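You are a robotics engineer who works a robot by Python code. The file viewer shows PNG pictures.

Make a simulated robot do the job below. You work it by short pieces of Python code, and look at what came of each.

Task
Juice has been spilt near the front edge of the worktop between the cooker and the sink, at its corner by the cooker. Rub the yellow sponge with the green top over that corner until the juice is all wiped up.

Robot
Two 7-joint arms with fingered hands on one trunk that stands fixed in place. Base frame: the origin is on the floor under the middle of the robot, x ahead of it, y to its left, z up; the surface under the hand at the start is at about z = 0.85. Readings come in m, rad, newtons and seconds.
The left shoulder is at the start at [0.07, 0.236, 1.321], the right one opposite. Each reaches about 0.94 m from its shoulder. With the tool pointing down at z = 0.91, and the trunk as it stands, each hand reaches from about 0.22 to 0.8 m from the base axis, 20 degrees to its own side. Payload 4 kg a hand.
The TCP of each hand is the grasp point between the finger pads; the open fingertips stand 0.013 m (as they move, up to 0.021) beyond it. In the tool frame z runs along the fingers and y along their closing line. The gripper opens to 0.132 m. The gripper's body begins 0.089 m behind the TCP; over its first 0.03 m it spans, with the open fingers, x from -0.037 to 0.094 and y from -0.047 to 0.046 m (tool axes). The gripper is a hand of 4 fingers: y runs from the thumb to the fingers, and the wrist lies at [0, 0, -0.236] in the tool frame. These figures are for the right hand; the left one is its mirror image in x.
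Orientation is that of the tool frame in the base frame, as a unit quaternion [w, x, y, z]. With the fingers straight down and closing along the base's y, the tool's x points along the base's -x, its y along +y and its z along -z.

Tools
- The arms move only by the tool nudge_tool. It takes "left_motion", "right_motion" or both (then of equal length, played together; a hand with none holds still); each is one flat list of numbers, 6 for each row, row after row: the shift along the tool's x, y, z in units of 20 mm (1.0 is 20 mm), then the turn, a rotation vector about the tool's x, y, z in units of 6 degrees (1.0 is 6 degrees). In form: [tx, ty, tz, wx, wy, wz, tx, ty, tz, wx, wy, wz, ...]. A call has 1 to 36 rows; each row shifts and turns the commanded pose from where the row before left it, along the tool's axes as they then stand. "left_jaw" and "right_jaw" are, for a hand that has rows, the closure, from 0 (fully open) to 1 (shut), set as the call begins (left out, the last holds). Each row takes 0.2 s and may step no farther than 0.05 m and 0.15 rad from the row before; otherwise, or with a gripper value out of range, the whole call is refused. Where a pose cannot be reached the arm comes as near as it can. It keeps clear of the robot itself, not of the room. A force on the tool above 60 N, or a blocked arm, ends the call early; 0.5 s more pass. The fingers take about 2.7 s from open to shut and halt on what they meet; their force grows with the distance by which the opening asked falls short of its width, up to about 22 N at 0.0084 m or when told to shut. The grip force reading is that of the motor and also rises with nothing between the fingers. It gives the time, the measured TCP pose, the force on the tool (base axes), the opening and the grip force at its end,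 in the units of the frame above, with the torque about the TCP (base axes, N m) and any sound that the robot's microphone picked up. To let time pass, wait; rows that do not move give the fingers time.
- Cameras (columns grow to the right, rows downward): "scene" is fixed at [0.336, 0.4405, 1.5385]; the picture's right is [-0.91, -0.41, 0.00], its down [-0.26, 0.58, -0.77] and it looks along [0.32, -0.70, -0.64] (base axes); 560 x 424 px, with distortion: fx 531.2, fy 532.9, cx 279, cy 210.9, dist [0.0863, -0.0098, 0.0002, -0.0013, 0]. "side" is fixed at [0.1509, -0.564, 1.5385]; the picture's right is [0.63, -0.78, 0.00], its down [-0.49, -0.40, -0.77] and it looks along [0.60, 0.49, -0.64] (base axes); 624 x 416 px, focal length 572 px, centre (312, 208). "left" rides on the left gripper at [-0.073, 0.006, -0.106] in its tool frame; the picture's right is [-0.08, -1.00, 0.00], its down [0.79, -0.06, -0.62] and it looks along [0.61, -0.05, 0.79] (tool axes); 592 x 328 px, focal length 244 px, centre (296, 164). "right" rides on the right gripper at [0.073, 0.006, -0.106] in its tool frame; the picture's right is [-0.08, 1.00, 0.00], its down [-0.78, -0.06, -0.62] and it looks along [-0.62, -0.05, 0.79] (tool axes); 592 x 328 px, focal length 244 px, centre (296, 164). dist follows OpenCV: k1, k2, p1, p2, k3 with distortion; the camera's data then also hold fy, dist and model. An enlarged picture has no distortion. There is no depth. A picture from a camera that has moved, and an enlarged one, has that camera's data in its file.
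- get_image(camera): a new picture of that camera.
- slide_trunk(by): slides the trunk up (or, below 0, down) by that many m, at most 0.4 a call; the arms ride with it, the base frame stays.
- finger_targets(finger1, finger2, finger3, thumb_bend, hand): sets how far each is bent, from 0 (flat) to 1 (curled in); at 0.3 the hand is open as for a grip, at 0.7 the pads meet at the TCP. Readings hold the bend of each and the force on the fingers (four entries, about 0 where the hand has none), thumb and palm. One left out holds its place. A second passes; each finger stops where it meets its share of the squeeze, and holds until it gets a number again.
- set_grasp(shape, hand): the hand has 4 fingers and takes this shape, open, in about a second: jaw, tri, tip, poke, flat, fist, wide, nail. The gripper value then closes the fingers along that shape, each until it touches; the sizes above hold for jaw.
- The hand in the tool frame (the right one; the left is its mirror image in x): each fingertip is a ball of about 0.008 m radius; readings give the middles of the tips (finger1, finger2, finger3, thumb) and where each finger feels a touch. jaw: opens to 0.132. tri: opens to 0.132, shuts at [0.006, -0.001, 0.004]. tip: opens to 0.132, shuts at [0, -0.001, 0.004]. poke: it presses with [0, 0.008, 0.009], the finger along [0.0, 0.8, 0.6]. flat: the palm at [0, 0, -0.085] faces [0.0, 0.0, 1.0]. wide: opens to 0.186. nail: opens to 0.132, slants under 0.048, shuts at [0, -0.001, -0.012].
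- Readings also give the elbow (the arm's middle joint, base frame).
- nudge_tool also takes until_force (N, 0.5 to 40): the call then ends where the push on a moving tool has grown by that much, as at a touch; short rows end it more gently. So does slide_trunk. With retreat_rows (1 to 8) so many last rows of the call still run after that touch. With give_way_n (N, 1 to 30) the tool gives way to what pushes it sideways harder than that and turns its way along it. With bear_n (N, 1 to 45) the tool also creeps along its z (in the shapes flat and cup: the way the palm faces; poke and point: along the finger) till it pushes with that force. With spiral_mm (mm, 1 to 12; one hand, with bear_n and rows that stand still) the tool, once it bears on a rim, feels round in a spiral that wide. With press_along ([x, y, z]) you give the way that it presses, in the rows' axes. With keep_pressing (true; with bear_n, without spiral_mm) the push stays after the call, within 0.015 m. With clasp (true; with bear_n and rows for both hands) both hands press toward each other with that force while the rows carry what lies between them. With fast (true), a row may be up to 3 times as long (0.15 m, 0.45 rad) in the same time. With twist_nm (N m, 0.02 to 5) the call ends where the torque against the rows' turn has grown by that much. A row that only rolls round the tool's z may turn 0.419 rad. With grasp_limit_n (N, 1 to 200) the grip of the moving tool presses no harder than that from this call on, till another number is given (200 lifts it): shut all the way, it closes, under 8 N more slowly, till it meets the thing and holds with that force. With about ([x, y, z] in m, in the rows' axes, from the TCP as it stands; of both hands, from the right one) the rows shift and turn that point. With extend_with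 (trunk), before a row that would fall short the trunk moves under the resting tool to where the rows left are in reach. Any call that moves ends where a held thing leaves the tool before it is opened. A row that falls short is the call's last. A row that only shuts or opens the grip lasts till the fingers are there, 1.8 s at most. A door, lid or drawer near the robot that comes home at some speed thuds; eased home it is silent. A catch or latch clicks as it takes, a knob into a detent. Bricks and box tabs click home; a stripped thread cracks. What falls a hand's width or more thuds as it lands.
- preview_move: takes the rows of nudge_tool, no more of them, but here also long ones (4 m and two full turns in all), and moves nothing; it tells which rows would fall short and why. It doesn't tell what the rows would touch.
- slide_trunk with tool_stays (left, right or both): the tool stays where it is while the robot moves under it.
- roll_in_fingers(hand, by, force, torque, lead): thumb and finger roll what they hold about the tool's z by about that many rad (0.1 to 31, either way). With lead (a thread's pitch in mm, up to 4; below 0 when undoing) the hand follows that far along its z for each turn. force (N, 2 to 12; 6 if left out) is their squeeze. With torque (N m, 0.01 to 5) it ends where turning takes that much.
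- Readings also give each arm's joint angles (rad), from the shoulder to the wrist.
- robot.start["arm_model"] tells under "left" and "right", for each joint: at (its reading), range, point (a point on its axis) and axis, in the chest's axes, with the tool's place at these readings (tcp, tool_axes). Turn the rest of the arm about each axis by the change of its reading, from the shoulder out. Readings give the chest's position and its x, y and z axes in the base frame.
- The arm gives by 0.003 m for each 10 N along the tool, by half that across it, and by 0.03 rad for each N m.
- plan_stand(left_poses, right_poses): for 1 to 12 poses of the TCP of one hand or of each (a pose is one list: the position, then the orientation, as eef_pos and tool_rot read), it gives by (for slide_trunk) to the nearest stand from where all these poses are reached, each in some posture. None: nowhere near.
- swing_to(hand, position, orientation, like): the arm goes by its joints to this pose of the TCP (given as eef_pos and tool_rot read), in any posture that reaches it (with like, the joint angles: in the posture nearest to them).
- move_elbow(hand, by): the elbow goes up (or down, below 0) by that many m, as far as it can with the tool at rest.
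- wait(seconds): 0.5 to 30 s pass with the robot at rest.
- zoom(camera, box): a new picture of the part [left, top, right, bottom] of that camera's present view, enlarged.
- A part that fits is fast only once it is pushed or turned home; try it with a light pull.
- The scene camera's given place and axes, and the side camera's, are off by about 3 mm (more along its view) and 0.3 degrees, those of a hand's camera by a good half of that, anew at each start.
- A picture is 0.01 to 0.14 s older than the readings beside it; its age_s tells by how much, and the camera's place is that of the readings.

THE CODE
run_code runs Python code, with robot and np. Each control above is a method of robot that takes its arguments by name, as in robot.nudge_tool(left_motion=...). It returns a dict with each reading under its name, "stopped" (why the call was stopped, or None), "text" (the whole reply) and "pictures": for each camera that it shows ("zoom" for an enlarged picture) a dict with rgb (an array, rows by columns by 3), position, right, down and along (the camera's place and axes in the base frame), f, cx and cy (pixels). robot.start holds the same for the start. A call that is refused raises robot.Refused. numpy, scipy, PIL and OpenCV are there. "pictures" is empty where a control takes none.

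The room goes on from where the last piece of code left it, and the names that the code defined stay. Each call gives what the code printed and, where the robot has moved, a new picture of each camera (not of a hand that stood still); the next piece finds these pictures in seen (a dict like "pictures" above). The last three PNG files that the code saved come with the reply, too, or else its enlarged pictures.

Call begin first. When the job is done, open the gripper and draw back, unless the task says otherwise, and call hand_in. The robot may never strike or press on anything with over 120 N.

Request:
begin()

```text
The code runs in /workdir/runs/start0.
time_s: 0.0
left_eef_pos: [0.5608, 0.0679, 1.1547]
left_tool_rot: [0.0, 0.0, 1.0, 0.001]
left_contact_force: [0.8, 0.2, 0.6]
left_torque: [-0.01, 0.03, -0.02]
left_width: 0.1319
left_finger_force: 0.1
left_shape: jaw
left_bend: [0.3, 0.3, 0.3, 0.3]
left_finger forces: [0.1, 0.0, 0.0, 0.0, 0.1, 0.0]
left_fingertips: [[-0.0224, 0.074, 0.0044], [0.0008, 0.074, 0.0046], [0.0227, 0.074, 0.0045], [0.0, -0.0764, 0.004]]
left_joint angles: [2.225, 0.211, -2.115, 1.55, -1.199, 0.642, -1.857]
left_elbow: [0.3552, 0.2832, 1.5158]
right_eef_pos: [0.5554, -0.3377, 1.145]
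right_tool_rot: [-0.001, 0.0, 1.0, 0.001]
right_contact_force: [0.5, -0.3, -0.7]
right_torque: [0.04, 0.02, 0.0]
right_width: 0.1322
right_finger_force: 0.1
right_shape: jaw
right_bend: [0.3, 0.3, 0.3, 0.3]
right_finger forces: [0.0, 0.0, 0.1, 0.1, 0.0, 0.0]
right_fingertips: [[0.023, 0.0742, 0.0043], [0.0, 0.0747, 0.0049], [-0.0226, 0.0733, 0.0049], [0.0002, -0.0743, 0.0048]]
right_joint angles: [-0.658, 2.541, 0.506, 1.691, -1.047, 0.654, 0.867]
right_elbow: [0.2703, -0.4182, 1.5389]
trunk travel left (down, up): [-0.8, 0.14]
chest position: [0.0051, -0.0012, 1.3208]
chest axes: [[1.0, -0.0002, -0.0038], [0.0002, 1.0, 0.0009], [0.0038, -0.0009, 1.0]]
at 0 s; pictures: scene, right, left, side
```

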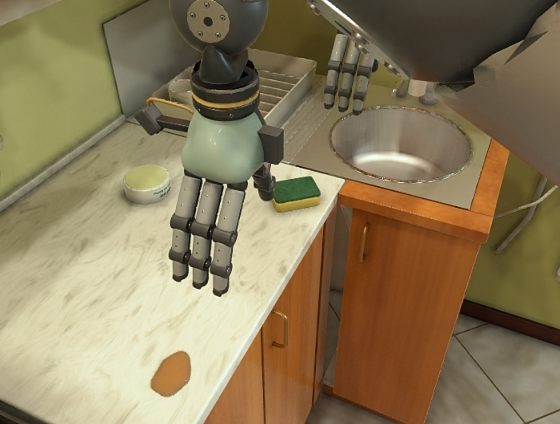

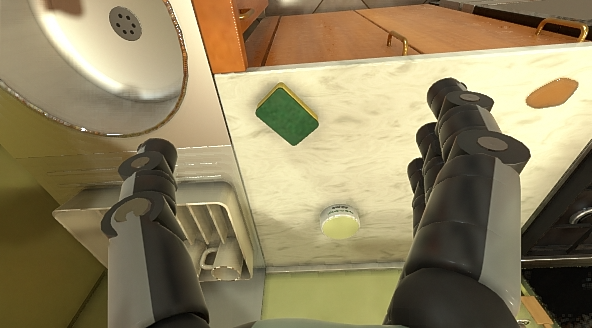

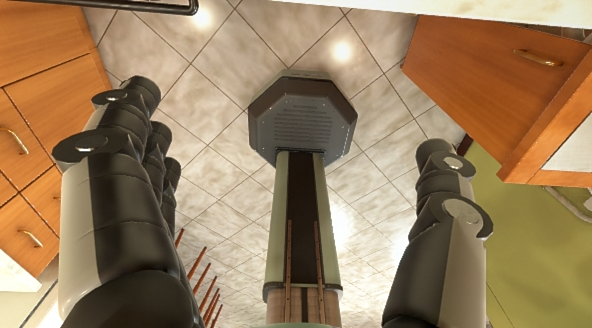

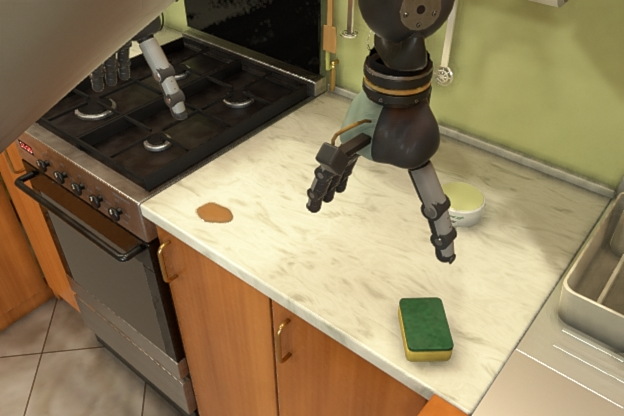

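```python
import numpy as np, cv2
from PIL import Image
from scipy.spatial.transform import Rotation as R
print(robot.start.keys())
P=robot.start['pictures']
for k,v in P.items():
    print(k,{a:(b if a!='rgb' else b.shape) for a,b in v.items()})
print(robot.start['arm_model'])
z1=robot.zoom(camera='side',box=[360,270,500,380])
z2=robot.zoom(camera='side',box=[130,160,280,270])
z3=robot.zoom(camera='scene',box=[240,150,360,240])
```

```text
dict_keys(['stopped', 'text', 'time_s', 'left_eef_pos', 'left_tool_rot', 'left_contact_force', 'left_torque', 'left_width', 'left_finger_force', 'left_shape', 'left_bend', 'left_finger forces', 'left_fingertips', 'left_joint angles', 'left_elbow', 'right_eef_pos', 'right_tool_rot', 'right_contact_force', 'right_torque', 'right_width', 'right_finger_force', 'right_shape', 'right_bend', 'right_finger forces', 'right_fingertips', 'right_joint angles', 'right_elbow', 'trunk travel left (down, up)', 'chest position', 'chest axes', 'pictures', 'arm_model'])
scene {'position': array([0.336 , 0.4405, 1.5385]), 'right': array([-0.9098, -0.415 ,  0.    ]), 'down': array([-0.264 ,  0.5788, -0.7716]), 'along': array([ 0.3202, -0.702 , -0.6361]), 'f': 531.2, 'cx': 279.0, 'cy': 210.9, 'fy': 532.9, 'dist': array([ 0.0863, -0.0098,  0.0002, -0.0013,  0.    ]), 'model': 'radial', 'age_s': 0.115, 'rgb': (424, 560, 3)}
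right {'position': array([ 0.4816, -0.3313,  1.2497]), 'right': array([0.0758, 0.9971, 0.001 ]), 'down': array([ 0.7859, -0.0604,  0.6154]), 'along': array([ 0.6137, -0.0459, -0.7882]), 'f': 244.3, 'cx': 296.0, 'cy': 164.0, 'age_s': 0.132, 'rgb': (328, 592, 3)}
left {'position': array([0.6349, 0.0739, 1.2604]), 'right': array([ 7.75e-02, -9.97e-01,  7.00e-04]), 'down': array([-0.7843, -0.0605,  0.6173]), 'along': array([-0.6155, -0.0484, -0.7867]), 'f': 244.3, 'cx': 296.0, 'cy': 164.0, 'age_s': 0.127, 'rgb': (328, 592, 3)}
side {'position': array([ 0.1509, -0.564 ,  1.5385]), 'right': array([ 0.6313, -0.7755,  0.    ]), 'down': array([-0.4941, -0.4022, -0.7708]), 'along': array([ 0.5978,  0.4866, -0.6371]), 'f': 571.5, 'cx': 312.0, 'cy': 208.0, 'age_s': 0.118, 'rgb': (416, 624, 3)}
{'left': {'at': [2.22512, 0.21101, -2.11464, 1.55073, -1.19904, 0.64211, -1.85755], 'range': [[-1.15192, 2.96706], [-0.40143, 2.56563], [-2.56563, 2.56563], [0.03491, 2.51327], [-1.46608, 1.46608], [-2.00713, 2.00713], [-3.00197, 3.00197]], 'point': [[0.0649, 0.1635, 0.0004], [0.0649, 0.2367, 0.0003], [0.1455, 0.2586, 0.0626], [0.348, 0.2834, 0.1986], [0.5047, 0.0573, 0.1372], [0.5503, 0.0705, 0.0747], [0.5506, 0.0704, 0.0197]], 'axis': [[0.0, -1.0, 0.0009], [-0.6117, 0.0007, 0.7911], [-0.7735, -0.2101, -0.5979], [0.4377, 0.5053, -0.7437], [-0.7642, -0.2269, -0.6038], [-0.2825, 0.9593, -0.0029], [-0.0067, 0.001, 1.0]], 'slides': [False, False, False, False, False, False, False], 'tcp': [0.5518, 0.0702, -0.1617], 'tool_axes': [[-1.0, 0.0003, -0.0067], [0.0004, 1.0, -0.001], [0.0067, -0.001, -1.0]]}, 'right': {'at': [-0.65729, 2.54102, 0.50562, 1.6914, -1.04772, 0.65397, 0.8683], 'range': [[-1.15192, 2.96706], [-0.40143, 2.56563], [-2.56563, 2.56563], [0.03491, 2.51327], [-1.46608, 1.46608], [-2.00713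, 2.00713], [-3.00197, 3.00197]], 'point': [[0.0649, -0.161, 0.0007], [0.0649, -0.2343, 0.0007], [0.1172, -0.2931, 0.0691], [0.2662, -0.4178, 0.2186], [0.5076, -0.3038, 0.1281], [0.5445, -0.3347, 0.0661], [0.5449, -0.3348, 0.0111]], 'axis': [[0.0, -1.0, 0.0009], [-0.7939, 0.0006, 0.608], [0.5016, -0.5645, 0.6556], [-0.084, 0.7224, 0.6863], [0.6016, -0.5123, 0.6129], [0.6462, 0.7632, 0.0037], [0.0068, -0.0009, -1.0]], 'slides': [False, False, False, False, False, False, False], 'tcp': [0.5461, -0.3349, -0.1702], 'tool_axes': [[-1.0, 0.0, -0.0068], [0.0, 1.0, -0.0009], [0.0068, -0.0009, -1.0]]}}
at 0 s; pictures: 002_zoom.png, 003_zoom.png, 004_zoom.png
```

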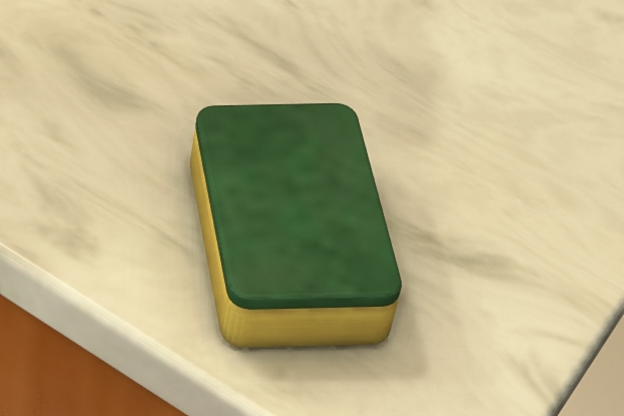

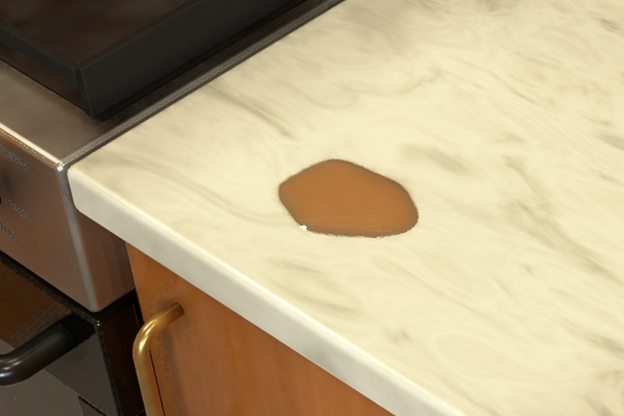

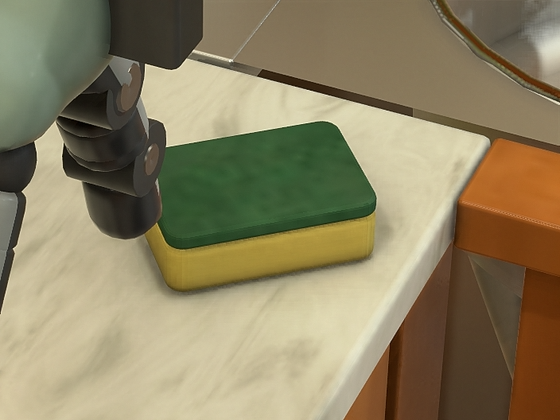

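```python
def ray(c,u,v):
    if 'dist' in c and c.get('dist') is not None:
        K=np.array([[c['f'],0,c['cx']],[0,c.get('fy',c['f']),c['cy']],[0,0,1]])
        x,y=cv2.undistortPoints(np.array([[[u,v]]],float),K,np.array(c['dist'],float))[0,0]
    else:
        x=(u-c['cx'])/c['f']; y=(v-c['cy'])/c.get('fy',c['f'])
    d=np.array(c['along'])+x*np.array(c['right'])+y*np.array(c['down'])
    return np.array(c['position']),d/np.linalg.norm(d)
def onz(c,u,v,z):
    o,d=ray(c,u,v); return o+d*(z-o[2])/d[2]
def tri(*obs):
    A=np.zeros((3,3));b=np.zeros(3);rs=[]
    for c,u,v in obs:
        o,d=ray(c,u,v);M=np.eye(3)-np.outer(d,d);A+=M;b+=M@o;rs.append((o,M))
    p=np.linalg.solve(A,b)
    return p,[np.linalg.norm(M@(p-o)) for o,M in rs]
def proj(c,p):
    q=np.array(p)-c['position'];x=q@c['right']/(q@c['along']);y=q@c['down']/(q@c['along'])
    if c.get('dist') is not None:
        k1,k2,p1,p2,k3=c['dist'];r2=x*x+y*y;s=1+k1*r2+k2*r2*r2
        x,y=x*s+2*p1*x*y+p2*(r2+2*x*x),y*s+p1*(r2+2*y*y)+2*p2*x*y
    return np.array([c['cx']+c['f']*x,c['cy']+c.get('fy',c['f'])*y])
np.set_printoptions(precision=4,suppress=True)
Z1=z1['pictures']['zoom'];Z2=z2['pictures']['zoom'];Z3=z3['pictures']['zoom']
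print({a:b for a,b in Z1.items() if a!='rgb'})
def mask(img,lo,hi):
    h=cv2.cvtColor(np.ascontiguousarray(img),cv2.COLOR_RGB2HSV)
    return cv2.inRange(h,np.array(lo),np.array(hi))
def comp(m,seed):
    n,l=cv2.connectedComponents(m); return (l==l[seed[1],seed[0]]).astype(np.uint8)
def cont(m):
    cs,_=cv2.findContours(m,cv2.RETR_EXTERNAL,cv2.CHAIN_APPROX_NONE); return max(cs,key=len)[:,0,:]
z4=robot.zoom(camera='scene',box=[120,330,240,420]);Z4=z4['pictures']['zoom']
z5=robot.zoom(camera='right',box=[230,65,350,165]);Z5=z5['pictures']['zoom']
for name,c,seed in [('side',Z2,(350,200)),('scene',Z4,(235,205))]:
    m=comp(mask(c['rgb'],(5,130,80),(20,255,255)),seed)
    cc=cont(m)
    for z in (0.84,0.85,0.86):
        pts=np.array([onz(c,u,v,z) for u,v in cc])
        print(name,z,pts.min(0),pts.max(0),pts.mean(0))
print(tri((Z1,350,103),(Z3,155,150)))
print(tri((Z1,200,107),(Z3,172,240)))
print(tri((Z1,232,300),(Z3,378,203)))
print(tri((Z1,402,295),(Z3,332,120)))
```

```text
{'position': array([ 0.1509, -0.564 ,  1.5385]), 'right': array([ 0.6313, -0.7755,  0.    ]), 'down': array([-0.4941, -0.4022, -0.7708]), 'along': array([ 0.5978,  0.4866, -0.6371]), 'f': 2161.2, 'cx': -134.3, 'cy': -234.5, 'age_s': 0.118}
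side 0.84 [0.6505 0.0651 0.84  ] [0.7031 0.1397 0.84  ] [0.6775 0.1036 0.84  ]
side 0.85 [0.6434 0.0561 0.85  ] [0.6952 0.1296 0.85  ] [0.6699 0.094  0.85  ]
side 0.86 [0.6362 0.0471 0.86  ] [0.6873 0.1195 0.86  ] [0.6624 0.0844 0.86  ]
scene 0.84 [0.6479 0.0421 0.84  ] [0.7007 0.1183 0.84  ] [0.6742 0.0819 0.84  ]
scene 0.85 [0.6435 0.0478 0.85  ] [0.6954 0.1229 0.85  ] [0.6694 0.087  0.85  ]
scene 0.86 [0.639  0.0535 0.86  ] [0.6902 0.1275 0.86  ] [0.6645 0.0921 0.86  ]
(array([ 0.7116, -0.3514,  0.8939]), [np.float64(0.0020515202638513525), np.float64(0.0020515202638512623)])
(array([ 0.6805, -0.3038,  0.8868]), [np.float64(0.00047501106403166984), np.float64(0.00047501106403146124)])
(array([ 0.6097, -0.3628,  0.8871]), [np.float64(0.00025219872241633923), np.float64(0.0002521987224164792)])
(array([ 0.65  , -0.4099,  0.888 ]), [np.float64(0.00019271551623623972), np.float64(0.00019271551623630703)])
at 0 s; pictures: 005_zoom.png, 006_zoom.png
```

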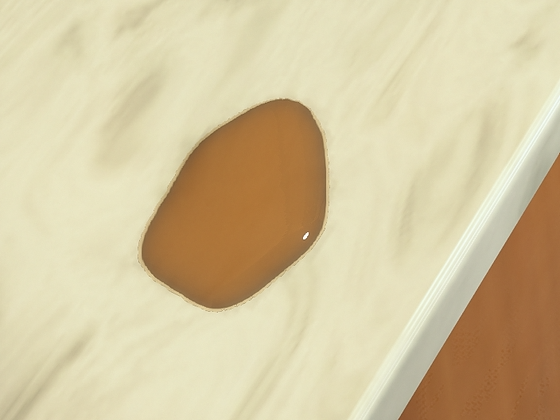

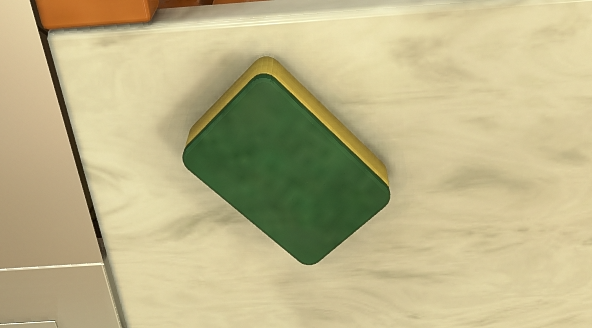

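```python
for name,c,seed in [('side',Z1,(300,200)),('scene',Z3,(270,180)),('right',Z5,(290,170))]:
    m=comp(mask(c['rgb'],(40,70,20),(90,255,200)),seed)
    cc=cont(m)
    for z in (0.882,0.886):
        pts=np.array([onz(c,u,v,z) for u,v in cc])
        print(name,z,cv2.minAreaRect((pts[:,:2]*1000).astype(np.float32)))
S=P['side'];C=P['scene'];RC=P['right']
print('edge',[onz(S,u,v,0.853) for u,v in [(141,205),(280,294),(435,395),(470,414),(328,93),(616,192)]])
print('edge',[onz(C,u,v,0.853) for u,v in [(343,180),(207,410)]])
print('bowl',onz(S,460,200,0.88),onz(C,147,180,0.88))
# bottom edges of the sponge
print(tri((Z1,235,346),(Z3,372,255)), tri((Z1,232,307),(Z3,375,214)))
```

```text
side 0.882 ((667.4956665039062, -355.5341796875), (97.5844955444336, 64.87606048583984), 40.738712310791016)
side 0.886 ((664.3479614257812, -356.8043518066406), (96.98993682861328, 64.48078155517578), 40.73869323730469)
scene 0.882 ((666.6203002929688, -360.57696533203125), (96.50550079345703, 71.8419189453125), 40.60829544067383)
scene 0.886 ((664.6058349609375, -355.6960754394531), (95.91751098632812, 71.40419006347656), 40.60829544067383)
right 0.882 ((671.5877685546875, -359.66058349609375), (94.40773010253906, 65.02264404296875), 40.55313491821289)
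right 0.886 ((669.5211181640625, -359.3520812988281), (93.38067626953125, 64.31531524658203), 40.55303955078125)
edge [array([0.5965, 0.2165, 0.853 ]), array([ 0.5952, -0.1366,  0.853 ]), array([ 0.5918, -0.419 ,  0.853 ]), array([ 0.5961, -0.4687,  0.853 ]), array([1.1676, 0.2123, 0.853 ]), array([ 1.2061, -0.469 ,  0.853 ])]
edge [array([ 0.5979, -0.4699,  0.853 ]), array([0.5925, 0.1179, 0.853 ])]
bowl [ 0.9586 -0.2576  0.88  ] [ 0.9594 -0.2639  0.88  ]
(array([ 0.6127, -0.3652,  0.8566]), [np.float64(0.0008680939869453284), np.float64(0.0008680939869450528)]) (array([ 0.6109, -0.3626,  0.8811]), [np.float64(3.31181894498324e-05), np.float64(3.3118189449694095e-05)])
at 0 s; pictures: none, as the robot has not moved
```

```python
def Rt(yaw,tilt=0):
    # yaw about base z; tilt>0 leans the wrist back toward tool +x (toward the robot)
    R0=R.from_matrix(np.diag([-1.,1,-1]))
    return R.from_euler('z',yaw,degrees=True)*R0*R.from_euler('y',-tilt,degrees=True)
def q(r):
    x,y,z,w=r.as_quat(); return [float(w),float(x),float(y),float(z)]
def fromq(a): return R.from_quat([a[1],a[2],a[3],a[0]])
print(Rt(40,15).as_matrix())
for tilt in (0,8,12,15):
    for yaw in (0,30,60):
        poses=[[0.666,-0.357,0.873]+q(Rt(40.6,tilt))]+[[x,y,0.873]+q(Rt(yaw,tilt)) for x,y in [(0.65,0.04),(0.69,0.04),(0.69,0.14),(0.65,0.14)]]
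        try:
            r=robot.plan_stand(right_poses=poses); print(tilt,yaw,r['text'])
        except robot.Refused as e: print(tilt,yaw,e)
LC=P['left']
print([onz(LC,u,v,0) for u,v in [(110,75),(175,230),(400,68),(460,145),(205,250)]])
```

```text
[[-0.7399 -0.6428  0.1983]
 [-0.6209  0.766   0.1664]
 [-0.2588  0.     -0.9659]]
0 0 by: None
0 30 by: None
0 60 by: None
8 0 by: None
8 30 by: None
8 60 by: None
12 0 by: None
12 30 by: None
12 60 by: None
15 0 by: None
15 30 by: None
15 60 by: None
[array([0.1507, 0.9864, 0.    ]), array([-1.1243,  0.9458,  0.    ]), array([ 0.2989, -0.4762,  0.    ]), array([-0.1243, -1.0033,  0.    ]), array([-1.4017,  0.7414,  0.    ])]
at 0 s; pictures: scene, side
```

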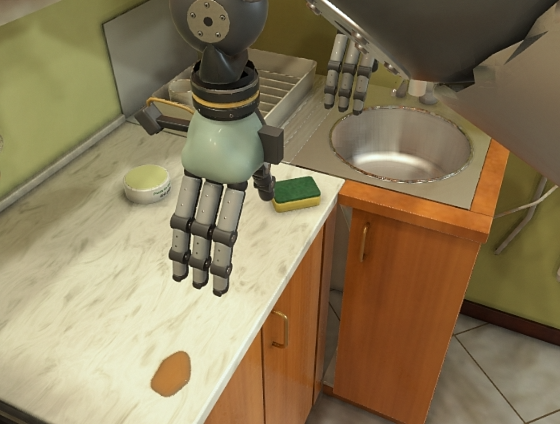

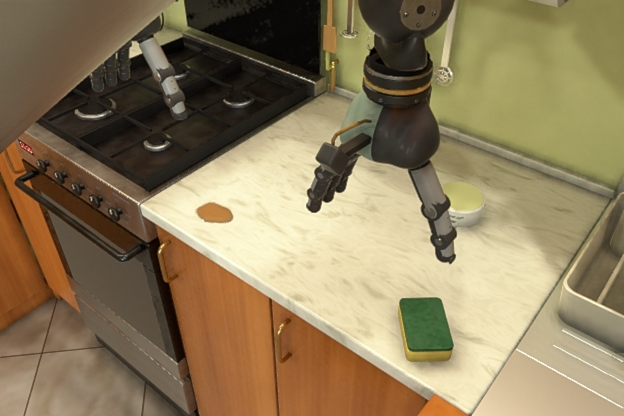

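```python
def ps(hand,poses):
    try:
        r=robot.plan_stand(**{hand+'_poses':[list(map(float,p)) for p in poses]}); return r['text'].replace('\n',' ')
    except robot.Refused as e: return 'REF '+str(e)
for tilt in (0,15,25):
    print('tilt',tilt,'grasp',ps('right',[[0.666,-0.357,0.873]+q(Rt(40.6,tilt))]))
    for y in (-0.15,-0.08,0.0,0.05,0.09,0.13):
        print('  R',y,ps('right',[[0.668,y,0.873]+q(Rt(30,tilt))]))
for yaw in (0,-30,40):
  for y in (-0.2,-0.15,-0.08,0.0,0.09,0.13):
    print('  L',yaw,y,ps('left',[[0.668,y,0.873]+q(Rt(yaw,0))]))
```

```text
tilt 0 grasp by: -0.2
  R -0.15 by: -0.2
  R -0.08 by: -0.2
  R 0.0 by: None
  R 0.05 by: None
  R 0.09 by: None
  R 0.13 by: None
tilt 15 grasp by: -0.2
  R -0.15 by: -0.1
  R -0.08 by: -0.1
  R 0.0 by: -0.2
  R 0.05 by: -0.1
  R 0.09 by: None
  R 0.13 by: None
tilt 25 grasp by: -0.1
  R -0.15 by: 0.0
  R -0.08 by: 0.0
  R 0.0 by: -0.2
  R 0.05 by: 0.0
  R 0.09 by: 0.0
  R 0.13 by: 0.0
  L 0 -0.2 by: None
  L 0 -0.15 by: None
  L 0 -0.08 by: None
  L 0 0.0 by: -0.2
  L 0 0.09 by: -0.2
  L 0 0.13 by: -0.2
  L -30 -0.2 by: None
  L -30 -0.15 by: None
  L -30 -0.08 by: None
  L -30 0.0 by: -0.2
  L -30 0.09 by: -0.2
  L -30 0.13 by: -0.2
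  L 40 -0.2 by: None
  L 40 -0.15 by: None
  L 40 -0.08 by: None
  L 40 0.0 by: -0.2
  L 40 0.09 by: -0.2
  L 40 0.13 by: -0.2
at 0 s; pictures: scene, side
```

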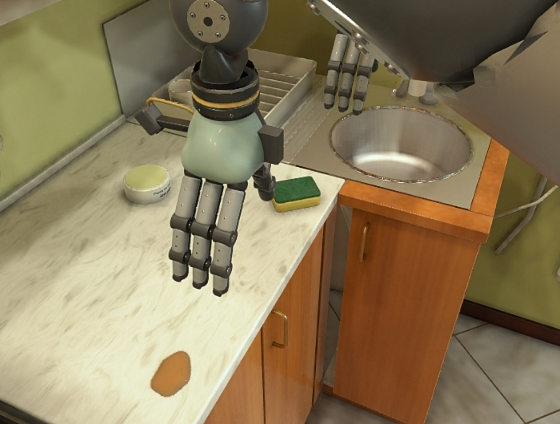

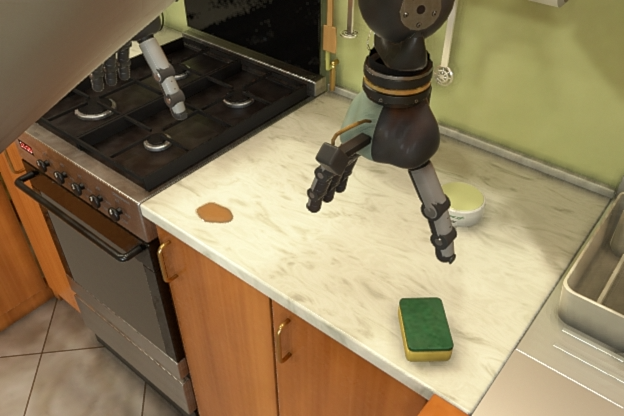

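```python
from scipy.optimize import least_squares
AM=robot.start['arm_model']
CH=np.array(robot.start['chest position']);CA=np.array(robot.start['chest axes']).T
def fk(hand,qq,dz=0,full=False):
    m=AM[hand];Rm=np.eye(3);t=np.zeros(3);pts=[]
    for i in range(7):
        a=np.array(m['axis'][i]);a/=np.linalg.norm(a);p=np.array(m['point'][i])
        pts.append(Rm@p+t)
        Ri=R.from_rotvec(a*(qq[i]-m['at'][i])).as_matrix()
        t=Rm@(p-Ri@p)+t;Rm=Rm@Ri
    pos=Rm@np.array(m['tcp'])+t;rot=Rm@np.array(m['tool_axes']).T
    o=CH+[0,0,dz]
    if full: return np.array([CA@p+o for p in pts])
    return CA@pos+o,R.from_matrix(CA@rot)
def ik(hand,p,r,dz,q0=None,mar=0.08):
    m=AM[hand];rg=np.array(m['range']);q0=np.array(m['at'] if q0 is None else q0)
    q0=np.clip(q0,rg[:,0]+mar+1e-3,rg[:,1]-mar-1e-3)
    def f(x):
        pp,rr=fk(hand,x,dz);return np.r_[pp-p,0.3*(rr*r.inv()).as_rotvec(),1e-3*(x-q0)]
    s=least_squares(f,q0,bounds=(rg[:,0]+mar,rg[:,1]-mar));return s.x,np.linalg.norm(s.fun[:6])
print(fk('right',AM['right']['at'])[0])
for tilt in (0,10,15,20):
  for dz in (0,-0.1,-0.15,-0.2):
    out=[]
    for p,yaw in [((0.666,-0.357),40.6),((0.668,0.0),30),((0.668,0.09),30),((0.69,0.13),30)]:
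        x,e=ik('right',np.array([*p,0.873]),Rt(yaw,tilt),dz);out.append('%.3f el%.2f'%(e,x[3]))
    print(tilt,dz,out,x)
```

```text
[ 0.5505 -0.3361  1.1482]
0 0 ['0.106 el1.57', '0.252 el1.93', '0.306 el1.99', '0.341 el1.99'] [-1.0719  2.4856  0.8009  1.9878 -0.5024  0.0737  0.7753]
0 -0.1 ['0.059 el1.44', '0.211 el1.89', '0.267 el1.96', '0.302 el1.95'] [-1.0719  2.4856  0.9465  1.953  -0.6198  0.1341  0.8075]
0 -0.15 ['0.045 el1.37', '0.196 el1.87', '0.252 el1.93', '0.288 el1.93'] [-1.0719  2.4856  1.0258  1.9322 -0.6848  0.168   0.8195]
0 -0.2 ['0.037 el1.29', '0.185 el1.84', '0.241 el1.91', '0.277 el1.91'] [-1.0719  2.4856  1.1083  1.9092 -0.7527  0.2029  0.8276]
10 0 ['0.084 el1.57', '0.231 el1.96', '0.287 el2.01', '0.322 el2.01'] [-1.0719  2.4856  0.7754  2.0066 -0.4304 -0.0104  0.7409]
10 -0.1 ['0.029 el1.43', '0.185 el1.92', '0.244 el1.98', '0.280 el1.97'] [-1.0719  2.4856  0.9215  1.9745 -0.5465  0.0411  0.7783]
10 -0.15 ['0.012 el1.35', '0.168 el1.89', '0.227 el1.96', '0.264 el1.95'] [-1.0719  2.4856  1.0021  1.9547 -0.6122  0.072   0.7936]
10 -0.2 ['0.002 el1.26', '0.156 el1.86', '0.215 el1.93', '0.251 el1.93'] [-1.0719  2.4856  1.0867  1.9324 -0.6816  0.1051  0.8052]
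15 0 ['0.076 el1.58', '0.222 el1.97', '0.279 el2.02', '0.314 el2.02'] [-1.0719  2.4856  0.7614  2.0163 -0.3921 -0.0522  0.7223]
15 -0.1 ['0.016 el1.43', '0.174 el1.93', '0.233 el1.99', '0.270 el1.99'] [-1.0719  2.4856  0.907   1.9858 -0.5069 -0.006   0.7621]
15 -0.15 ['0.000 el1.37', '0.156 el1.91', '0.216 el1.97', '0.253 el1.97'] [-1.0719  2.4856  0.988   1.9667 -0.5727  0.0228  0.7792]
15 -0.2 ['0.000 el1.37', '0.143 el1.88', '0.203 el1.95', '0.240 el1.94'] [-1.0719  2.4856  1.0735  1.9449 -0.6427  0.0548  0.7929]
20 0 ['0.070 el1.58', '0.214 el1.98', '0.271 el2.03', '0.307 el2.03'] [-1.0719  2.4856  0.7465  2.0261 -0.3521 -0.0937  0.7024]
20 -0.1 ['0.004 el1.43', '0.163 el1.95', '0.224 el2.00', '0.261 el2.00'] [-1.0719  2.4856  0.8912  1.9975 -0.4651 -0.0535  0.7445]
20 -0.15 ['0.000 el1.44', '0.144 el1.92', '0.206 el1.99', '0.243 el1.98'] [-1.0719  2.4856  0.9724  1.9792 -0.5308 -0.027   0.7635]
20 -0.2 ['0.000 el1.45', '0.130 el1.90', '0.191 el1.96', '0.229 el1.96'] [-1.0719  2.4856  1.0584  1.958  -0.6012  0.0032  0.7793]
at 0 s; pictures: none, as the robot has not moved
```

```python
rng=np.random.default_rng(0)
def ikm(hand,p,r,dz,n=12):
    rg=np.array(AM[hand]['range']);res=[]
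    for i in range(n):
        q0=rng.uniform(rg[:,0],rg[:,1]) if i else np.array([2.2,0.2,2.1,1.5,-1.2,-0.6,0])
        x,e=ik(hand,p,r,dz,q0);res.append((e,x))
    res.sort(key=lambda a:a[0]);return res
import time
t=time.time()
for tilt in (0,10,15):
  for dz in (-0.1,-0.2):
    for p,yaw in [((0.666,-0.357),40.6),((0.668,0.09),30),((0.69,0.13),30)]:
        res=ikm('right',np.array([*p,0.873]),Rt(yaw,tilt),dz,6)
        e,x=res[0]
        print(tilt,dz,p,'%.3f'%e,x,fk('right',x,dz,True)[3])
print(time.time()-t)
```

```text
0 -0.1 (0.666, -0.357) 0.000 [ 1.8667 -0.0384  2.4855  1.0768  0.8469  0.6593  1.2825] [ 0.41   -0.2415  1.2987]
0 -0.1 (0.668, 0.09) 0.029 [ 1.2712 -0.3214 -0.2597  0.2701 -1.1967 -1.3677 -0.514 ] [ 0.3915 -0.1183  1.1536]
0 -0.1 (0.69, 0.13) 0.061 [ 1.7313 -0.3214 -2.3319  0.723  -0.9062  0.6499  0.7482] [ 0.3918 -0.1043  1.2513]
0 -0.2 (0.666, -0.357) 0.000 [ 2.0209  0.4419 -2.4856  1.0418 -1.1407  0.6973 -0.144 ] [ 0.3709 -0.3669  1.2389]
0 -0.2 (0.668, 0.09) 0.039 [ 1.4869 -0.3214 -0.0229  0.1149 -1.3222 -1.506  -0.4492] [ 0.4009 -0.1252  1.1248]
0 -0.2 (0.69, 0.13) 0.058 [ 1.9484 -0.3214 -2.4082  0.8123 -0.8257  0.854   0.8693] [ 0.3789 -0.106   1.2185]
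10 -0.1 (0.666, -0.357) 0.000 [ 1.737   0.7093 -2.0648  1.1523 -1.0885  0.3092 -0.2047] [ 0.3501 -0.4409  1.253 ]
10 -0.1 (0.668, 0.09) 0.000 [ 1.4849 -0.3214 -1.476   0.346  -1.3591 -0.164   0.1104] [ 0.3889 -0.0962  1.1966]
10 -0.1 (0.69, 0.13) 0.026 [ 1.6759 -0.3214 -2.1955  0.6726 -0.9723  0.4545  0.6584] [ 0.3918 -0.1017  1.2366]
10 -0.2 (0.666, -0.357) 0.000 [ 1.9711  0.6882 -2.1734  1.1917 -1.1816  0.4463 -0.1789] [ 0.3391 -0.4363  1.2156]
10 -0.2 (0.668, 0.09) 0.000 [ 1.7479 -0.2926 -1.8241  0.5464 -1.3861  0.2916  0.3503] [ 0.3902 -0.1063  1.1704]
10 -0.2 (0.69, 0.13) 0.024 [ 1.8991 -0.3214 -2.2693  0.765  -0.9483  0.6599  0.767 ] [ 0.3814 -0.1031  1.2058]
15 -0.1 (0.666, -0.357) 0.000 [ 1.8004 -0.096   2.2035  1.1994  1.1408  0.1738  1.3146] [ 0.4133 -0.2276  1.2823]
15 -0.1 (0.668, 0.09) 0.000 [ 1.5586 -0.1343 -1.7462  0.8197 -1.1985 -0.004   0.4513] [ 0.4101 -0.1585  1.2114]
15 -0.1 (0.69, 0.13) 0.005 [ 1.2146 -0.3214 -0.5512  0.4509 -1.1048 -1.1168 -0.4225] [ 0.3834 -0.1103  1.133 ]
15 -0.2 (0.666, -0.357) 0.000 [ 1.7593  0.8198 -1.7288  1.203  -1.3468  0.2084 -0.2952] [ 0.326  -0.4684  1.1649]
15 -0.2 (0.668, 0.09) 0.063 [ 1.6693 -0.3214  2.4856  0.1149  1.3686  0.6951  2.7065] [ 0.4065 -0.1441  1.1293]
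15 -0.2 (0.69, 0.13) 0.007 [ 1.8688 -0.3214 -2.1939  0.7367 -0.9958  0.5553  0.7191] [ 0.3828 -0.1017  1.198 ]
14.543068170547485
at 0 s; pictures: none, as the robot has not moved
```

```python
qn=np.array([1.8,0.5,-2.0,1.2,-1.2,0.3,-0.2])
for tilt in (15,18,20,22,25):
  for dz in (0,-0.05,-0.1,-0.15):
    out=[]
    for p,yaw in [((0.666,-0.357),40.6),((0.668,0.09),35),((0.69,0.13),35)]:
        x,e=ik('right',np.array([*p,0.875]),Rt(yaw,tilt),dz,qn);out.append('%.3f el%.2f'%(e,x[3]))
    print(tilt,dz,out,x)
q0=np.array(AM['right']['at'])
for tgt,yaw,tilt in [((0.555,-0.338,1.145),0,0),((0.55,-0.38,1.10),30,20)]:
    x,e=ik('right',np.array(tgt),Rt(yaw,tilt),0,np.array([2.1,0.7,-2.2,1.6,-1.1,0.4,0.2]));print(x,e)
    for s in np.linspace(0,1,11):
        qq=q0+(x-q0)*s;pts=fk('right',qq,0,True);print('%.1f'%s,fk('right',qq)[0],'wrist',pts[5],'elbow',pts[3])
```

```text
15 0 ['0.000 el1.11', '0.000 el0.66', '0.019 el0.56'] [ 1.4523 -0.3214 -2.1658  0.5588 -0.8588  0.2762  0.4854]
15 -0.05 ['0.000 el1.19', '0.000 el0.78', '0.012 el0.61'] [ 1.5541 -0.3214 -2.1593  0.6071 -0.9149  0.3351  0.5197]
15 -0.1 ['0.000 el1.24', '0.000 el0.86', '0.007 el0.65'] [ 1.6603 -0.3214 -2.1699  0.6546 -0.9495  0.4118  0.5627]
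15 -0.15 ['0.000 el1.26', '0.000 el0.89', '0.005 el0.70'] [ 1.7704 -0.3214 -2.1962  0.7005 -0.9602  0.5043  0.6125]
18 0 ['0.000 el1.16', '0.000 el0.80', '0.009 el0.54'] [ 1.4322 -0.3214 -2.1276  0.5403 -0.8525  0.2279  0.4536]
18 -0.05 ['0.000 el1.23', '0.000 el0.90', '0.002 el0.59'] [ 1.533  -0.3214 -2.1156  0.5868 -0.9174  0.2808  0.4862]
18 -0.1 ['0.000 el1.28', '0.000 el0.97', '0.000 el0.59'] [ 1.5817 -0.2943 -1.9214  0.5915 -1.0714  0.1921  0.3769]
18 -0.15 ['0.000 el1.30', '0.000 el1.00', '0.000 el0.64'] [ 1.6729 -0.2758 -1.8885  0.6411 -1.1338  0.2248  0.3977]
20 0 ['0.000 el1.18', '0.000 el0.87', '0.002 el0.53'] [ 1.4167 -0.3214 -2.0962  0.5251 -0.8491  0.1928  0.4259]
20 -0.05 ['0.000 el1.26', '0.000 el0.97', '0.000 el0.60'] [ 1.4816 -0.2683 -1.9049  0.6047 -0.9854  0.0896  0.3514]
20 -0.1 ['0.000 el1.31', '0.000 el1.04', '0.000 el0.70'] [ 1.5749 -0.2303 -1.8607  0.7004 -1.0534  0.0971  0.3935]
20 -0.15 ['0.000 el1.33', '0.000 el1.07', '0.000 el0.75'] [ 1.6651 -0.2149 -1.8342  0.7457 -1.1148  0.1368  0.422 ]
22 0 ['0.000 el1.21', '0.000 el0.94', '0.000 el0.56'] [ 1.3786 -0.2707 -1.9175  0.5583 -0.8857  0.0338  0.3069]
22 -0.05 ['0.000 el1.28', '0.000 el1.03', '0.000 el0.71'] [ 1.4763 -0.2097 -1.8622  0.7072 -0.9606  0.0098  0.3655]
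22 -0.1 ['0.000 el1.34', '0.000 el1.10', '0.000 el0.79'] [ 1.5683 -0.1784 -1.8286  0.7923 -1.028   0.0283  0.4139]
22 -0.15 ['0.000 el1.36', '0.000 el1.13', '0.000 el0.84'] [ 1.6575 -0.1646 -1.803   0.8351 -1.0902  0.0701  0.4466]
25 0 ['0.000 el1.24', '0.000 el1.02', '0.000 el0.71'] [ 1.3718 -0.1863 -1.8655  0.7069 -0.8413 -0.0758  0.3188]
25 -0.05 ['0.000 el1.32', '0.000 el1.11', '0.000 el0.83'] [ 1.4665 -0.1403 -1.8301  0.8302 -0.9159 -0.0795  0.3853]
25 -0.1 ['0.000 el1.37', '0.000 el1.18', '0.000 el0.91'] [ 1.5569 -0.1141 -1.8004  0.9066 -0.9856 -0.056   0.4382]
25 -0.15 ['0.000 el1.40', '0.000 el1.21', '0.000 el0.95'] [ 1.6452 -0.1016 -1.7742  0.9479 -1.0501 -0.0133  0.4765]
[ 2.2741  0.7468 -2.2619  1.6018 -1.3861  0.489   0.7237] 2.825576942767731e-06
0.0 [ 0.5505 -0.3361  1.1482] wrist [ 0.5498 -0.3361  1.3845] elbow [ 0.272  -0.4192  1.538 ]
0.1 [ 0.5204 -0.4675  1.1952] wrist [ 0.493  -0.4685  1.43  ] elbow [ 0.1882 -0.4747  1.5457]
0.2 [ 0.4673 -0.5509  1.1927] wrist [ 0.422  -0.5691  1.4239] elbow [ 0.1153 -0.5208  1.5166]
0.3 [ 0.4275 -0.5785  1.1492] wrist [ 0.3702 -0.6274  1.3732] elbow [ 0.0689 -0.5552  1.4607]
0.4 [ 0.4189 -0.5541  1.0915] wrist [ 0.3578 -0.6403  1.3029] elbow [ 0.0581 -0.5763  1.3944]
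0.5 [ 0.4374 -0.4923  1.046 ] wrist [ 0.3848 -0.6126  1.2424] elbow [ 0.0828 -0.5838  1.3365]
0.6 [ 0.4671 -0.4147  1.0256] wrist [ 0.4353 -0.556   1.2124] elbow [ 0.134  -0.5779  1.3028]
0.7 [ 0.4939 -0.3448  1.0284] wrist [ 0.4885 -0.4857  1.218 ] elbow [ 0.1964 -0.5601  1.303 ]
0.8 [ 0.515  -0.3026  1.0476] wrist [ 0.5292 -0.418   1.2534] elbow [ 0.2528 -0.5321  1.3382]
0.9 [ 0.5351 -0.3     1.083 ] wrist [ 0.5515 -0.3662  1.3093] elbow [ 0.2874 -0.496   1.4019]
1.0 [ 0.555 -0.338  1.145] wrist [ 0.555  -0.338   1.3813] elbow [ 0.2899 -0.4538  1.4813]
[ 2.2701  1.1968 -2.2249  1.8652 -1.1555  0.1917  0.1458] 4.145322229206092e-06
0.0 [ 0.5505 -0.3361  1.1482] wrist [ 0.5498 -0.3361  1.3845] elbow [ 0.272  -0.4192  1.538 ]
0.1 [ 0.5272 -0.46    1.2006] wrist [ 0.496  -0.4493  1.4345] elbow [ 0.1921 -0.4631  1.5555]
0.2 [ 0.4789 -0.5493  1.2145] wrist [ 0.427  -0.5406  1.4449] elbow [ 0.1172 -0.5017  1.5415]
0.3 [ 0.4343 -0.5962  1.1895] wrist [ 0.3672 -0.6019  1.4161] elbow [ 0.06   -0.5337  1.5017]
0.4 [ 0.413  -0.6005  1.1415] wrist [ 0.335  -0.6297  1.3627] elbow [ 0.0289 -0.5582  1.4471]
0.5 [ 0.4198 -0.5691  1.0921] wrist [ 0.3362 -0.6254  1.3058] elbow [ 0.0268 -0.5745  1.3908]
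0.6 [ 0.4463 -0.5148  1.0576] wrist [ 0.3639 -0.5951  1.264 ] elbow [ 0.0505 -0.5829  1.346 ]
0.7 [ 0.4794 -0.4538  1.0441] wrist [ 0.4039 -0.5482  1.2472] elbow [ 0.0912 -0.5837  1.3225]
0.8 [ 0.5092 -0.4025  1.0491] wrist [ 0.4418 -0.4963  1.2553] elbow [ 0.1373 -0.5777  1.3254]
0.9 [ 0.5325 -0.375   1.0679] wrist [ 0.4683 -0.4506  1.2824] elbow [ 0.1762 -0.5661  1.3541]
1.0 [ 0.55 -0.38  1.1 ] wrist [ 0.4801 -0.4204  1.3221] elbow [ 0.1971 -0.5498  1.4031]
at 0 s; pictures: none, as the robot has not moved
```

```python
st=robot.start
def pose(hand,s=None):
    s=s or st
    return np.array(s[hand+'_eef_pos']),fromq(s[hand+'_tool_rot'])
def rows_to(p0,r0,way,step=0.025,astep=0.1):
    rows=[];p,r=np.array(p0,float),r0
    for p1,r1 in way:
        p1=np.array(p1,float); r1=r if r1 is None else r1
        dv=(r.inv()*r1).as_rotvec()
        n=int(max(1,np.ceil(np.linalg.norm(p1-p)/step-1e-6),np.ceil(np.linalg.norm(dv)/astep-1e-6)))
        d=(p1-p)/n
        for i in range(n):
            rows+=list(r.inv().apply(d)/0.02)+list(np.degrees(dv/n)/6)
            r=r*R.from_rotvec(dv/n)
        p=p1
    return [float(a) for a in rows]
def show(s,hand):
    p,r=pose(hand,s);M=r.as_matrix()
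    print('t',s['time_s'],'stopped',s['stopped'],'|',hand,'p',p,'yaw %.1f'%np.degrees(np.arctan2(-M[0,1],M[1,1])),'tilt %.1f'%np.degrees(np.arcsin(-M[2,0])),'roll %.1f'%np.degrees(np.arcsin(M[2,1])),
      'F',s[hand+'_contact_force'],'T',s[hand+'_torque'],'w',s[hand+'_width'],'gf',s[hand+'_finger_force'])
    print('   q',s[hand+'_joint angles'],'elbow',s[hand+'_elbow'],'chest',s['chest position'],'ff',s[hand+'_finger forces'])
    for k in s:
        if 'sound' in k: print('   ',k,s[k])
def go(hand,way,step=0.025,astep=0.1,preview=False,**kw):
    global st
    p,r=pose(hand);rows=rows_to(p,r,way,step,astep)
    if preview:
        print(robot.preview_move(**{hand+'_motion':rows})['text']);return
    st=robot.nudge_tool(**{hand+'_motion':rows},**kw);show(st,hand);return st
pl,rl=pose('left')
go('left',[((0.45,0.25,1.13),None),((0.33,0.45,1.10),None)],preview=True)
ql=np.array(AM['left']['at'])
for p in [(0.5,0.16,1.14),(0.45,0.25,1.13),(0.39,0.35,1.115),(0.33,0.45,1.10)]:
    ql,e=ik('left',np.array(p),rl,0,ql);print(e,ql,fk('left',ql,0,True)[3])
print('tap',onz(C,415,92,0.853),'sink',onz(C,402,143,0.853))
```

```text
left hand would fall short: row 16, 17, 18, 19 (row 16: joint 3, 5 at its end (1 is at the shoulder); short by 0.016 m and 0.0 rad; another posture of the arm reaches the last pose; with extend_with the robot looks for a place from which the rows are in reach)
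left fingertips at the last pose, as now bent (base frame): [[0.352, 0.525, 1.095], [0.329, 0.525, 1.095], [0.306, 0.525, 1.095], [0.329, 0.375, 1.096]]
3.3063482351285184e-06 [ 2.2958  0.5048 -2.1495  1.9003 -1.1923  0.5273 -1.8301] [0.3185 0.3805 1.5183]
2.2994712210944313e-06 [ 2.4012  0.7835 -2.2428  2.1194 -1.2521  0.4548 -1.9276] [0.2622 0.4632 1.5023]
4.727843706406162e-06 [ 2.6428  1.1061 -2.4806  2.2671 -1.3861  0.3766 -2.1514] [0.1746 0.5374 1.461 ]
0.10216023616807053 [ 2.4723  1.2093 -2.4856  2.1902 -1.3861  0.2152 -2.2813] [0.177  0.5536 1.416 ]
tap [ 0.5534 -0.9371  0.853 ] sink [ 0.5194 -0.6687  0.853 ]
at 0 s; pictures: scene, side
```

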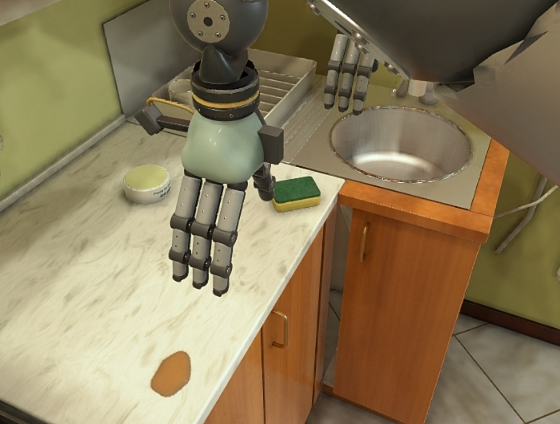

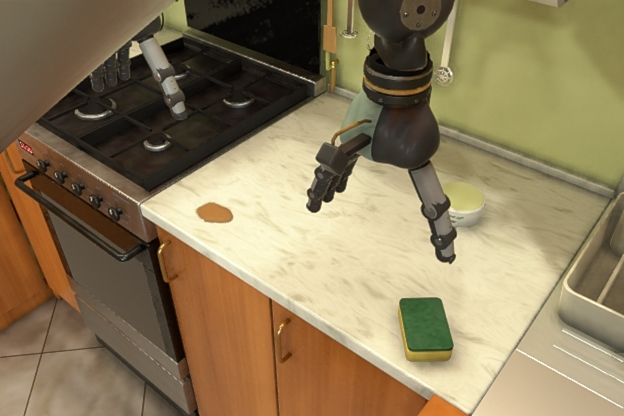

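```python
way=[((0.53,0.12,1.10),Rt(0,25)),((0.42,0.55,1.12),Rt(20,40))]
go('left',way,preview=True)
ql=np.array(AM['left']['at'])
for p,r in [((0.53,0.12,1.10),Rt(0,25)),((0.5,0.23,1.105),Rt(5,29)),((0.475,0.335,1.11),Rt(10,32)),((0.45,0.44,1.115),Rt(15,36)),((0.42,0.55,1.12),Rt(20,40))]:
    ql,e=ik('left',np.array(p),r,0,ql);print(e,ql,fk('left',ql,0,True)[3])
```

```text
every row is in reach
left fingertips at the last pose, as now bent (base frame): [[0.413, 0.628, 1.13], [0.397, 0.622, 1.116], [0.38, 0.616, 1.101], [0.447, 0.481, 1.117]]
7.047699797089493e-06 [ 2.2404  0.4576 -2.1469  2.1533 -1.0628 -0.0712 -1.5257] [0.3341 0.3653 1.5083]
2.894726105378309e-06 [ 2.353   0.7816 -2.2671  2.3715 -1.1181 -0.2064 -1.5874] [0.2712 0.4631 1.4925]
0.003162725176299529 [ 2.2168  1.2537 -2.0355  2.4333 -1.3861 -0.294  -1.8321] [0.1863 0.5568 1.3911]
0.000111292706399686 [ 1.4836  1.6608 -1.2446  2.4249 -1.3861 -0.3484 -2.1575] [0.0694 0.5841 1.3312]
5.843769422186736e-06 [ 1.523   1.9723 -1.3615  2.3048 -1.1275 -0.3093 -2.5186] [-0.037   0.5672  1.3327]
at 0 s; pictures: scene, side
```

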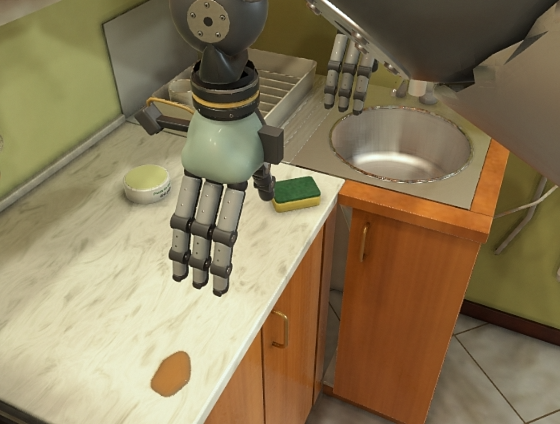

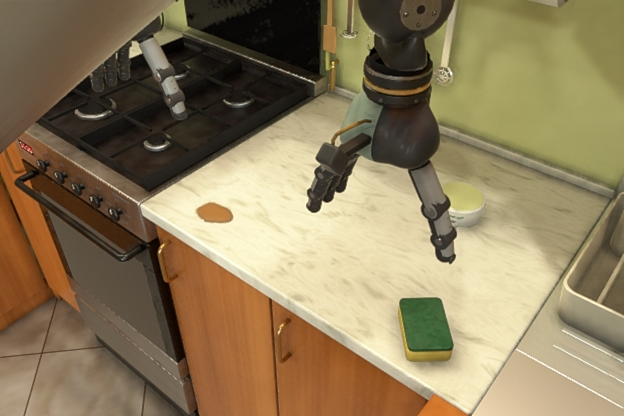

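```python
st=robot.slide_trunk(by=-0.1);show(st,'left')
st=robot.move_elbow(hand='left',by=-0.06);show(st,'left')
way=[((0.53,0.15,1.04),Rt(0,15)),((0.44,0.55,1.04),Rt(25,30))]
go('left',way,preview=True)
```

```text
t 1.8 stopped None | left p [0.558  0.0699 1.0562] yaw -0.0 tilt -0.0 roll 0.2 F [-0.7, -0.1, -0.2] T [0.01, 0.01, -0.01] w 0.1319 gf 0.1
   q [2.224, 0.209, -2.117, 1.552, -1.197, 0.642, -1.857] elbow [0.3528, 0.2816, 1.4202] chest [0.005, -0.0015, 1.2224] ff [0.0, 0.1, 0.0, 0.1, 0.0, 0.0]
t 2.7 stopped None | left p [0.5594 0.0686 1.0548] yaw -0.0 tilt -0.0 roll 0.1 F [-0.5, 0.2, -0.4] T [-0.01, 0.02, 0.02] w 0.1319 gf 0.0
   q [2.07, 0.262, -1.876, 1.489, -1.449, 0.492, -1.958] elbow [0.3752, 0.296, 1.3778] chest [0.0036, -0.0015, 1.2217] ff [0.1, 0.1, 0.0, 0.0, 0.0, 0.1]
left hand would fall short: row 17, 18, 19, 20, 21 (row 17: joint 3, 5 at its end (1 is at the shoulder); short by 0.012 m and 0.017 rad; another posture of the arm reaches the last pose; with extend_with the robot looks for a place from which the rows are in reach)
left fingertips at the last pose, as now bent (base frame): [[0.43, 0.627, 1.046], [0.412, 0.619, 1.035], [0.393, 0.61, 1.023], [0.474, 0.483, 1.036]]
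at 3 s; pictures: scene, right, left, side
```

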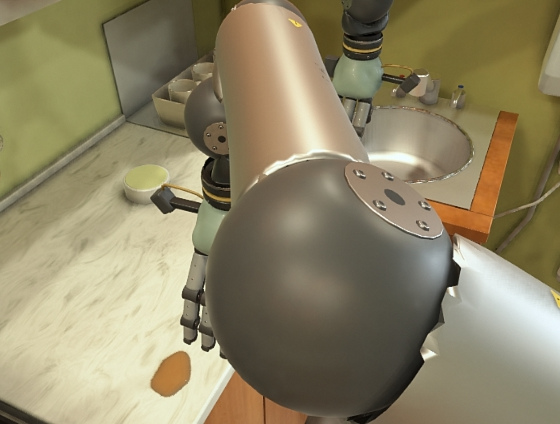

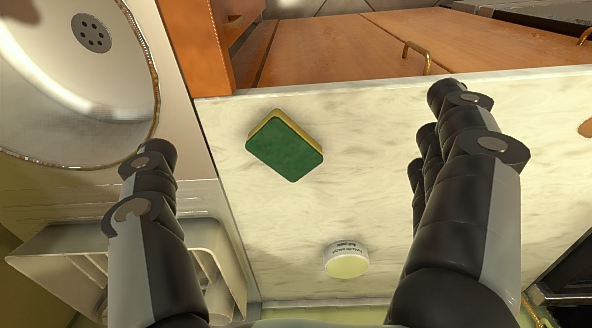

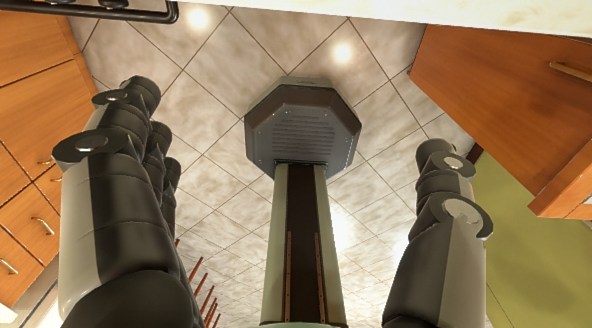

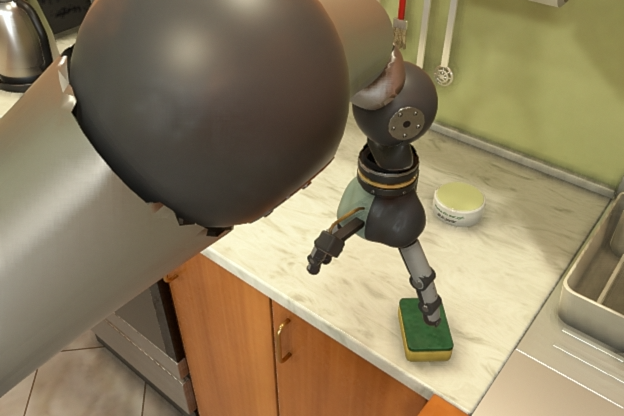

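```python
way=[((0.53,0.14,1.04),Rt(0,28)),((0.42,0.62,1.05),Rt(25,45))]
p,r=pose('left');rows=rows_to(p,r,way)
t=robot.preview_move(left_motion=rows)['text'];print(t)
if t.startswith('every row'): go('left',way)
```

```text
left hand would fall short: row 17, 18, 19, 20, 21, 22, 23, 24, 25 (row 17: joint 3, 5 at its end (1 is at the shoulder); short by 0.008 m and 0.0 rad; another posture of the arm reaches the last pose; with extend_with the robot looks for a place from which the rows are in reach)
left fingertips at the last pose, as now bent (base frame): [[0.406, 0.696, 1.062], [0.391, 0.689, 1.046], [0.377, 0.682, 1.029], [0.454, 0.553, 1.047]]
at 3 s; pictures: scene, side
```

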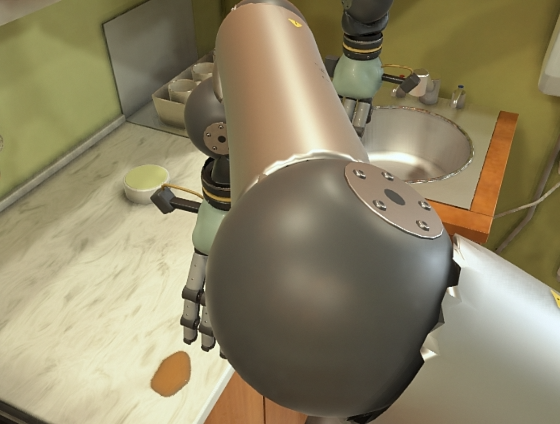

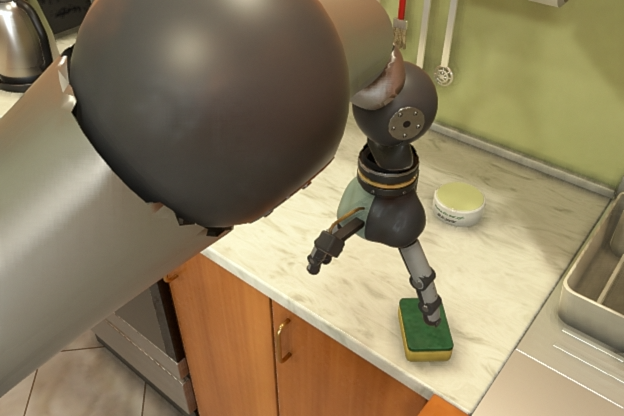

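```python
p,r=pose('left')
cands={'a':[((0.53,0.14,1.04),Rt(0,28)),((0.50,0.38,1.04),Rt(30,40)),((0.42,0.62,1.05),Rt(50,45))],
'b':[((0.53,0.14,1.03),Rt(0,25)),((0.42,0.55,1.02),Rt(20,40))],
'c':[((0.53,0.14,1.04),Rt(10,28)),((0.45,0.58,1.05),Rt(50,40))]}
for k,way in cands.items():
    rows=rows_to(p,r,way);print(k,len(rows)//6,robot.preview_move(left_motion=rows)['text'])
```

```text
a 26 left hand would fall short: row 19, 20, 21, 22, 23, 24, 25, 26 (row 19: joint 3, 5 at its end (1 is at the shoulder); short by 0.019 m and 0.017 rad; another posture of the arm reaches the last pose; with extend_with the robot looks for a place from which the rows are in reach)
left fingertips at the last pose, as now bent (base frame): [[0.376, 0.684, 1.062], [0.366, 0.671, 1.045], [0.355, 0.659, 1.029], [0.48, 0.574, 1.046]]
b 22 left hand would fall short: row 17, 18, 19, 20, 21, 22 (row 17: joint 5 at its end (1 is at the shoulder); short by 0.016 m and 0.017 rad; another posture of the arm reaches the last pose; with extend_with the robot looks for a place from which the rows are in reach)
left fingertips at the last pose, as now bent (base frame): [[0.414, 0.627, 1.029], [0.398, 0.621, 1.015], [0.381, 0.615, 1.0], [0.448, 0.48, 1.016]]
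c 24 left hand would fall short: row 19, 20, 21, 22, 23, 24 (row 19: joint 3, 5 at its end (1 is at the shoulder); short by 0.007 m and 0.017 rad; another posture of the arm reaches the last pose; with extend_with the robot looks for a place from which the rows are in reach)
left fingertips at the last pose, as now bent (base frame): [[0.406, 0.644, 1.059], [0.395, 0.631, 1.045], [0.384, 0.617, 1.03], [0.51, 0.534, 1.046]]
at 3 s; pictures: scene, side
```

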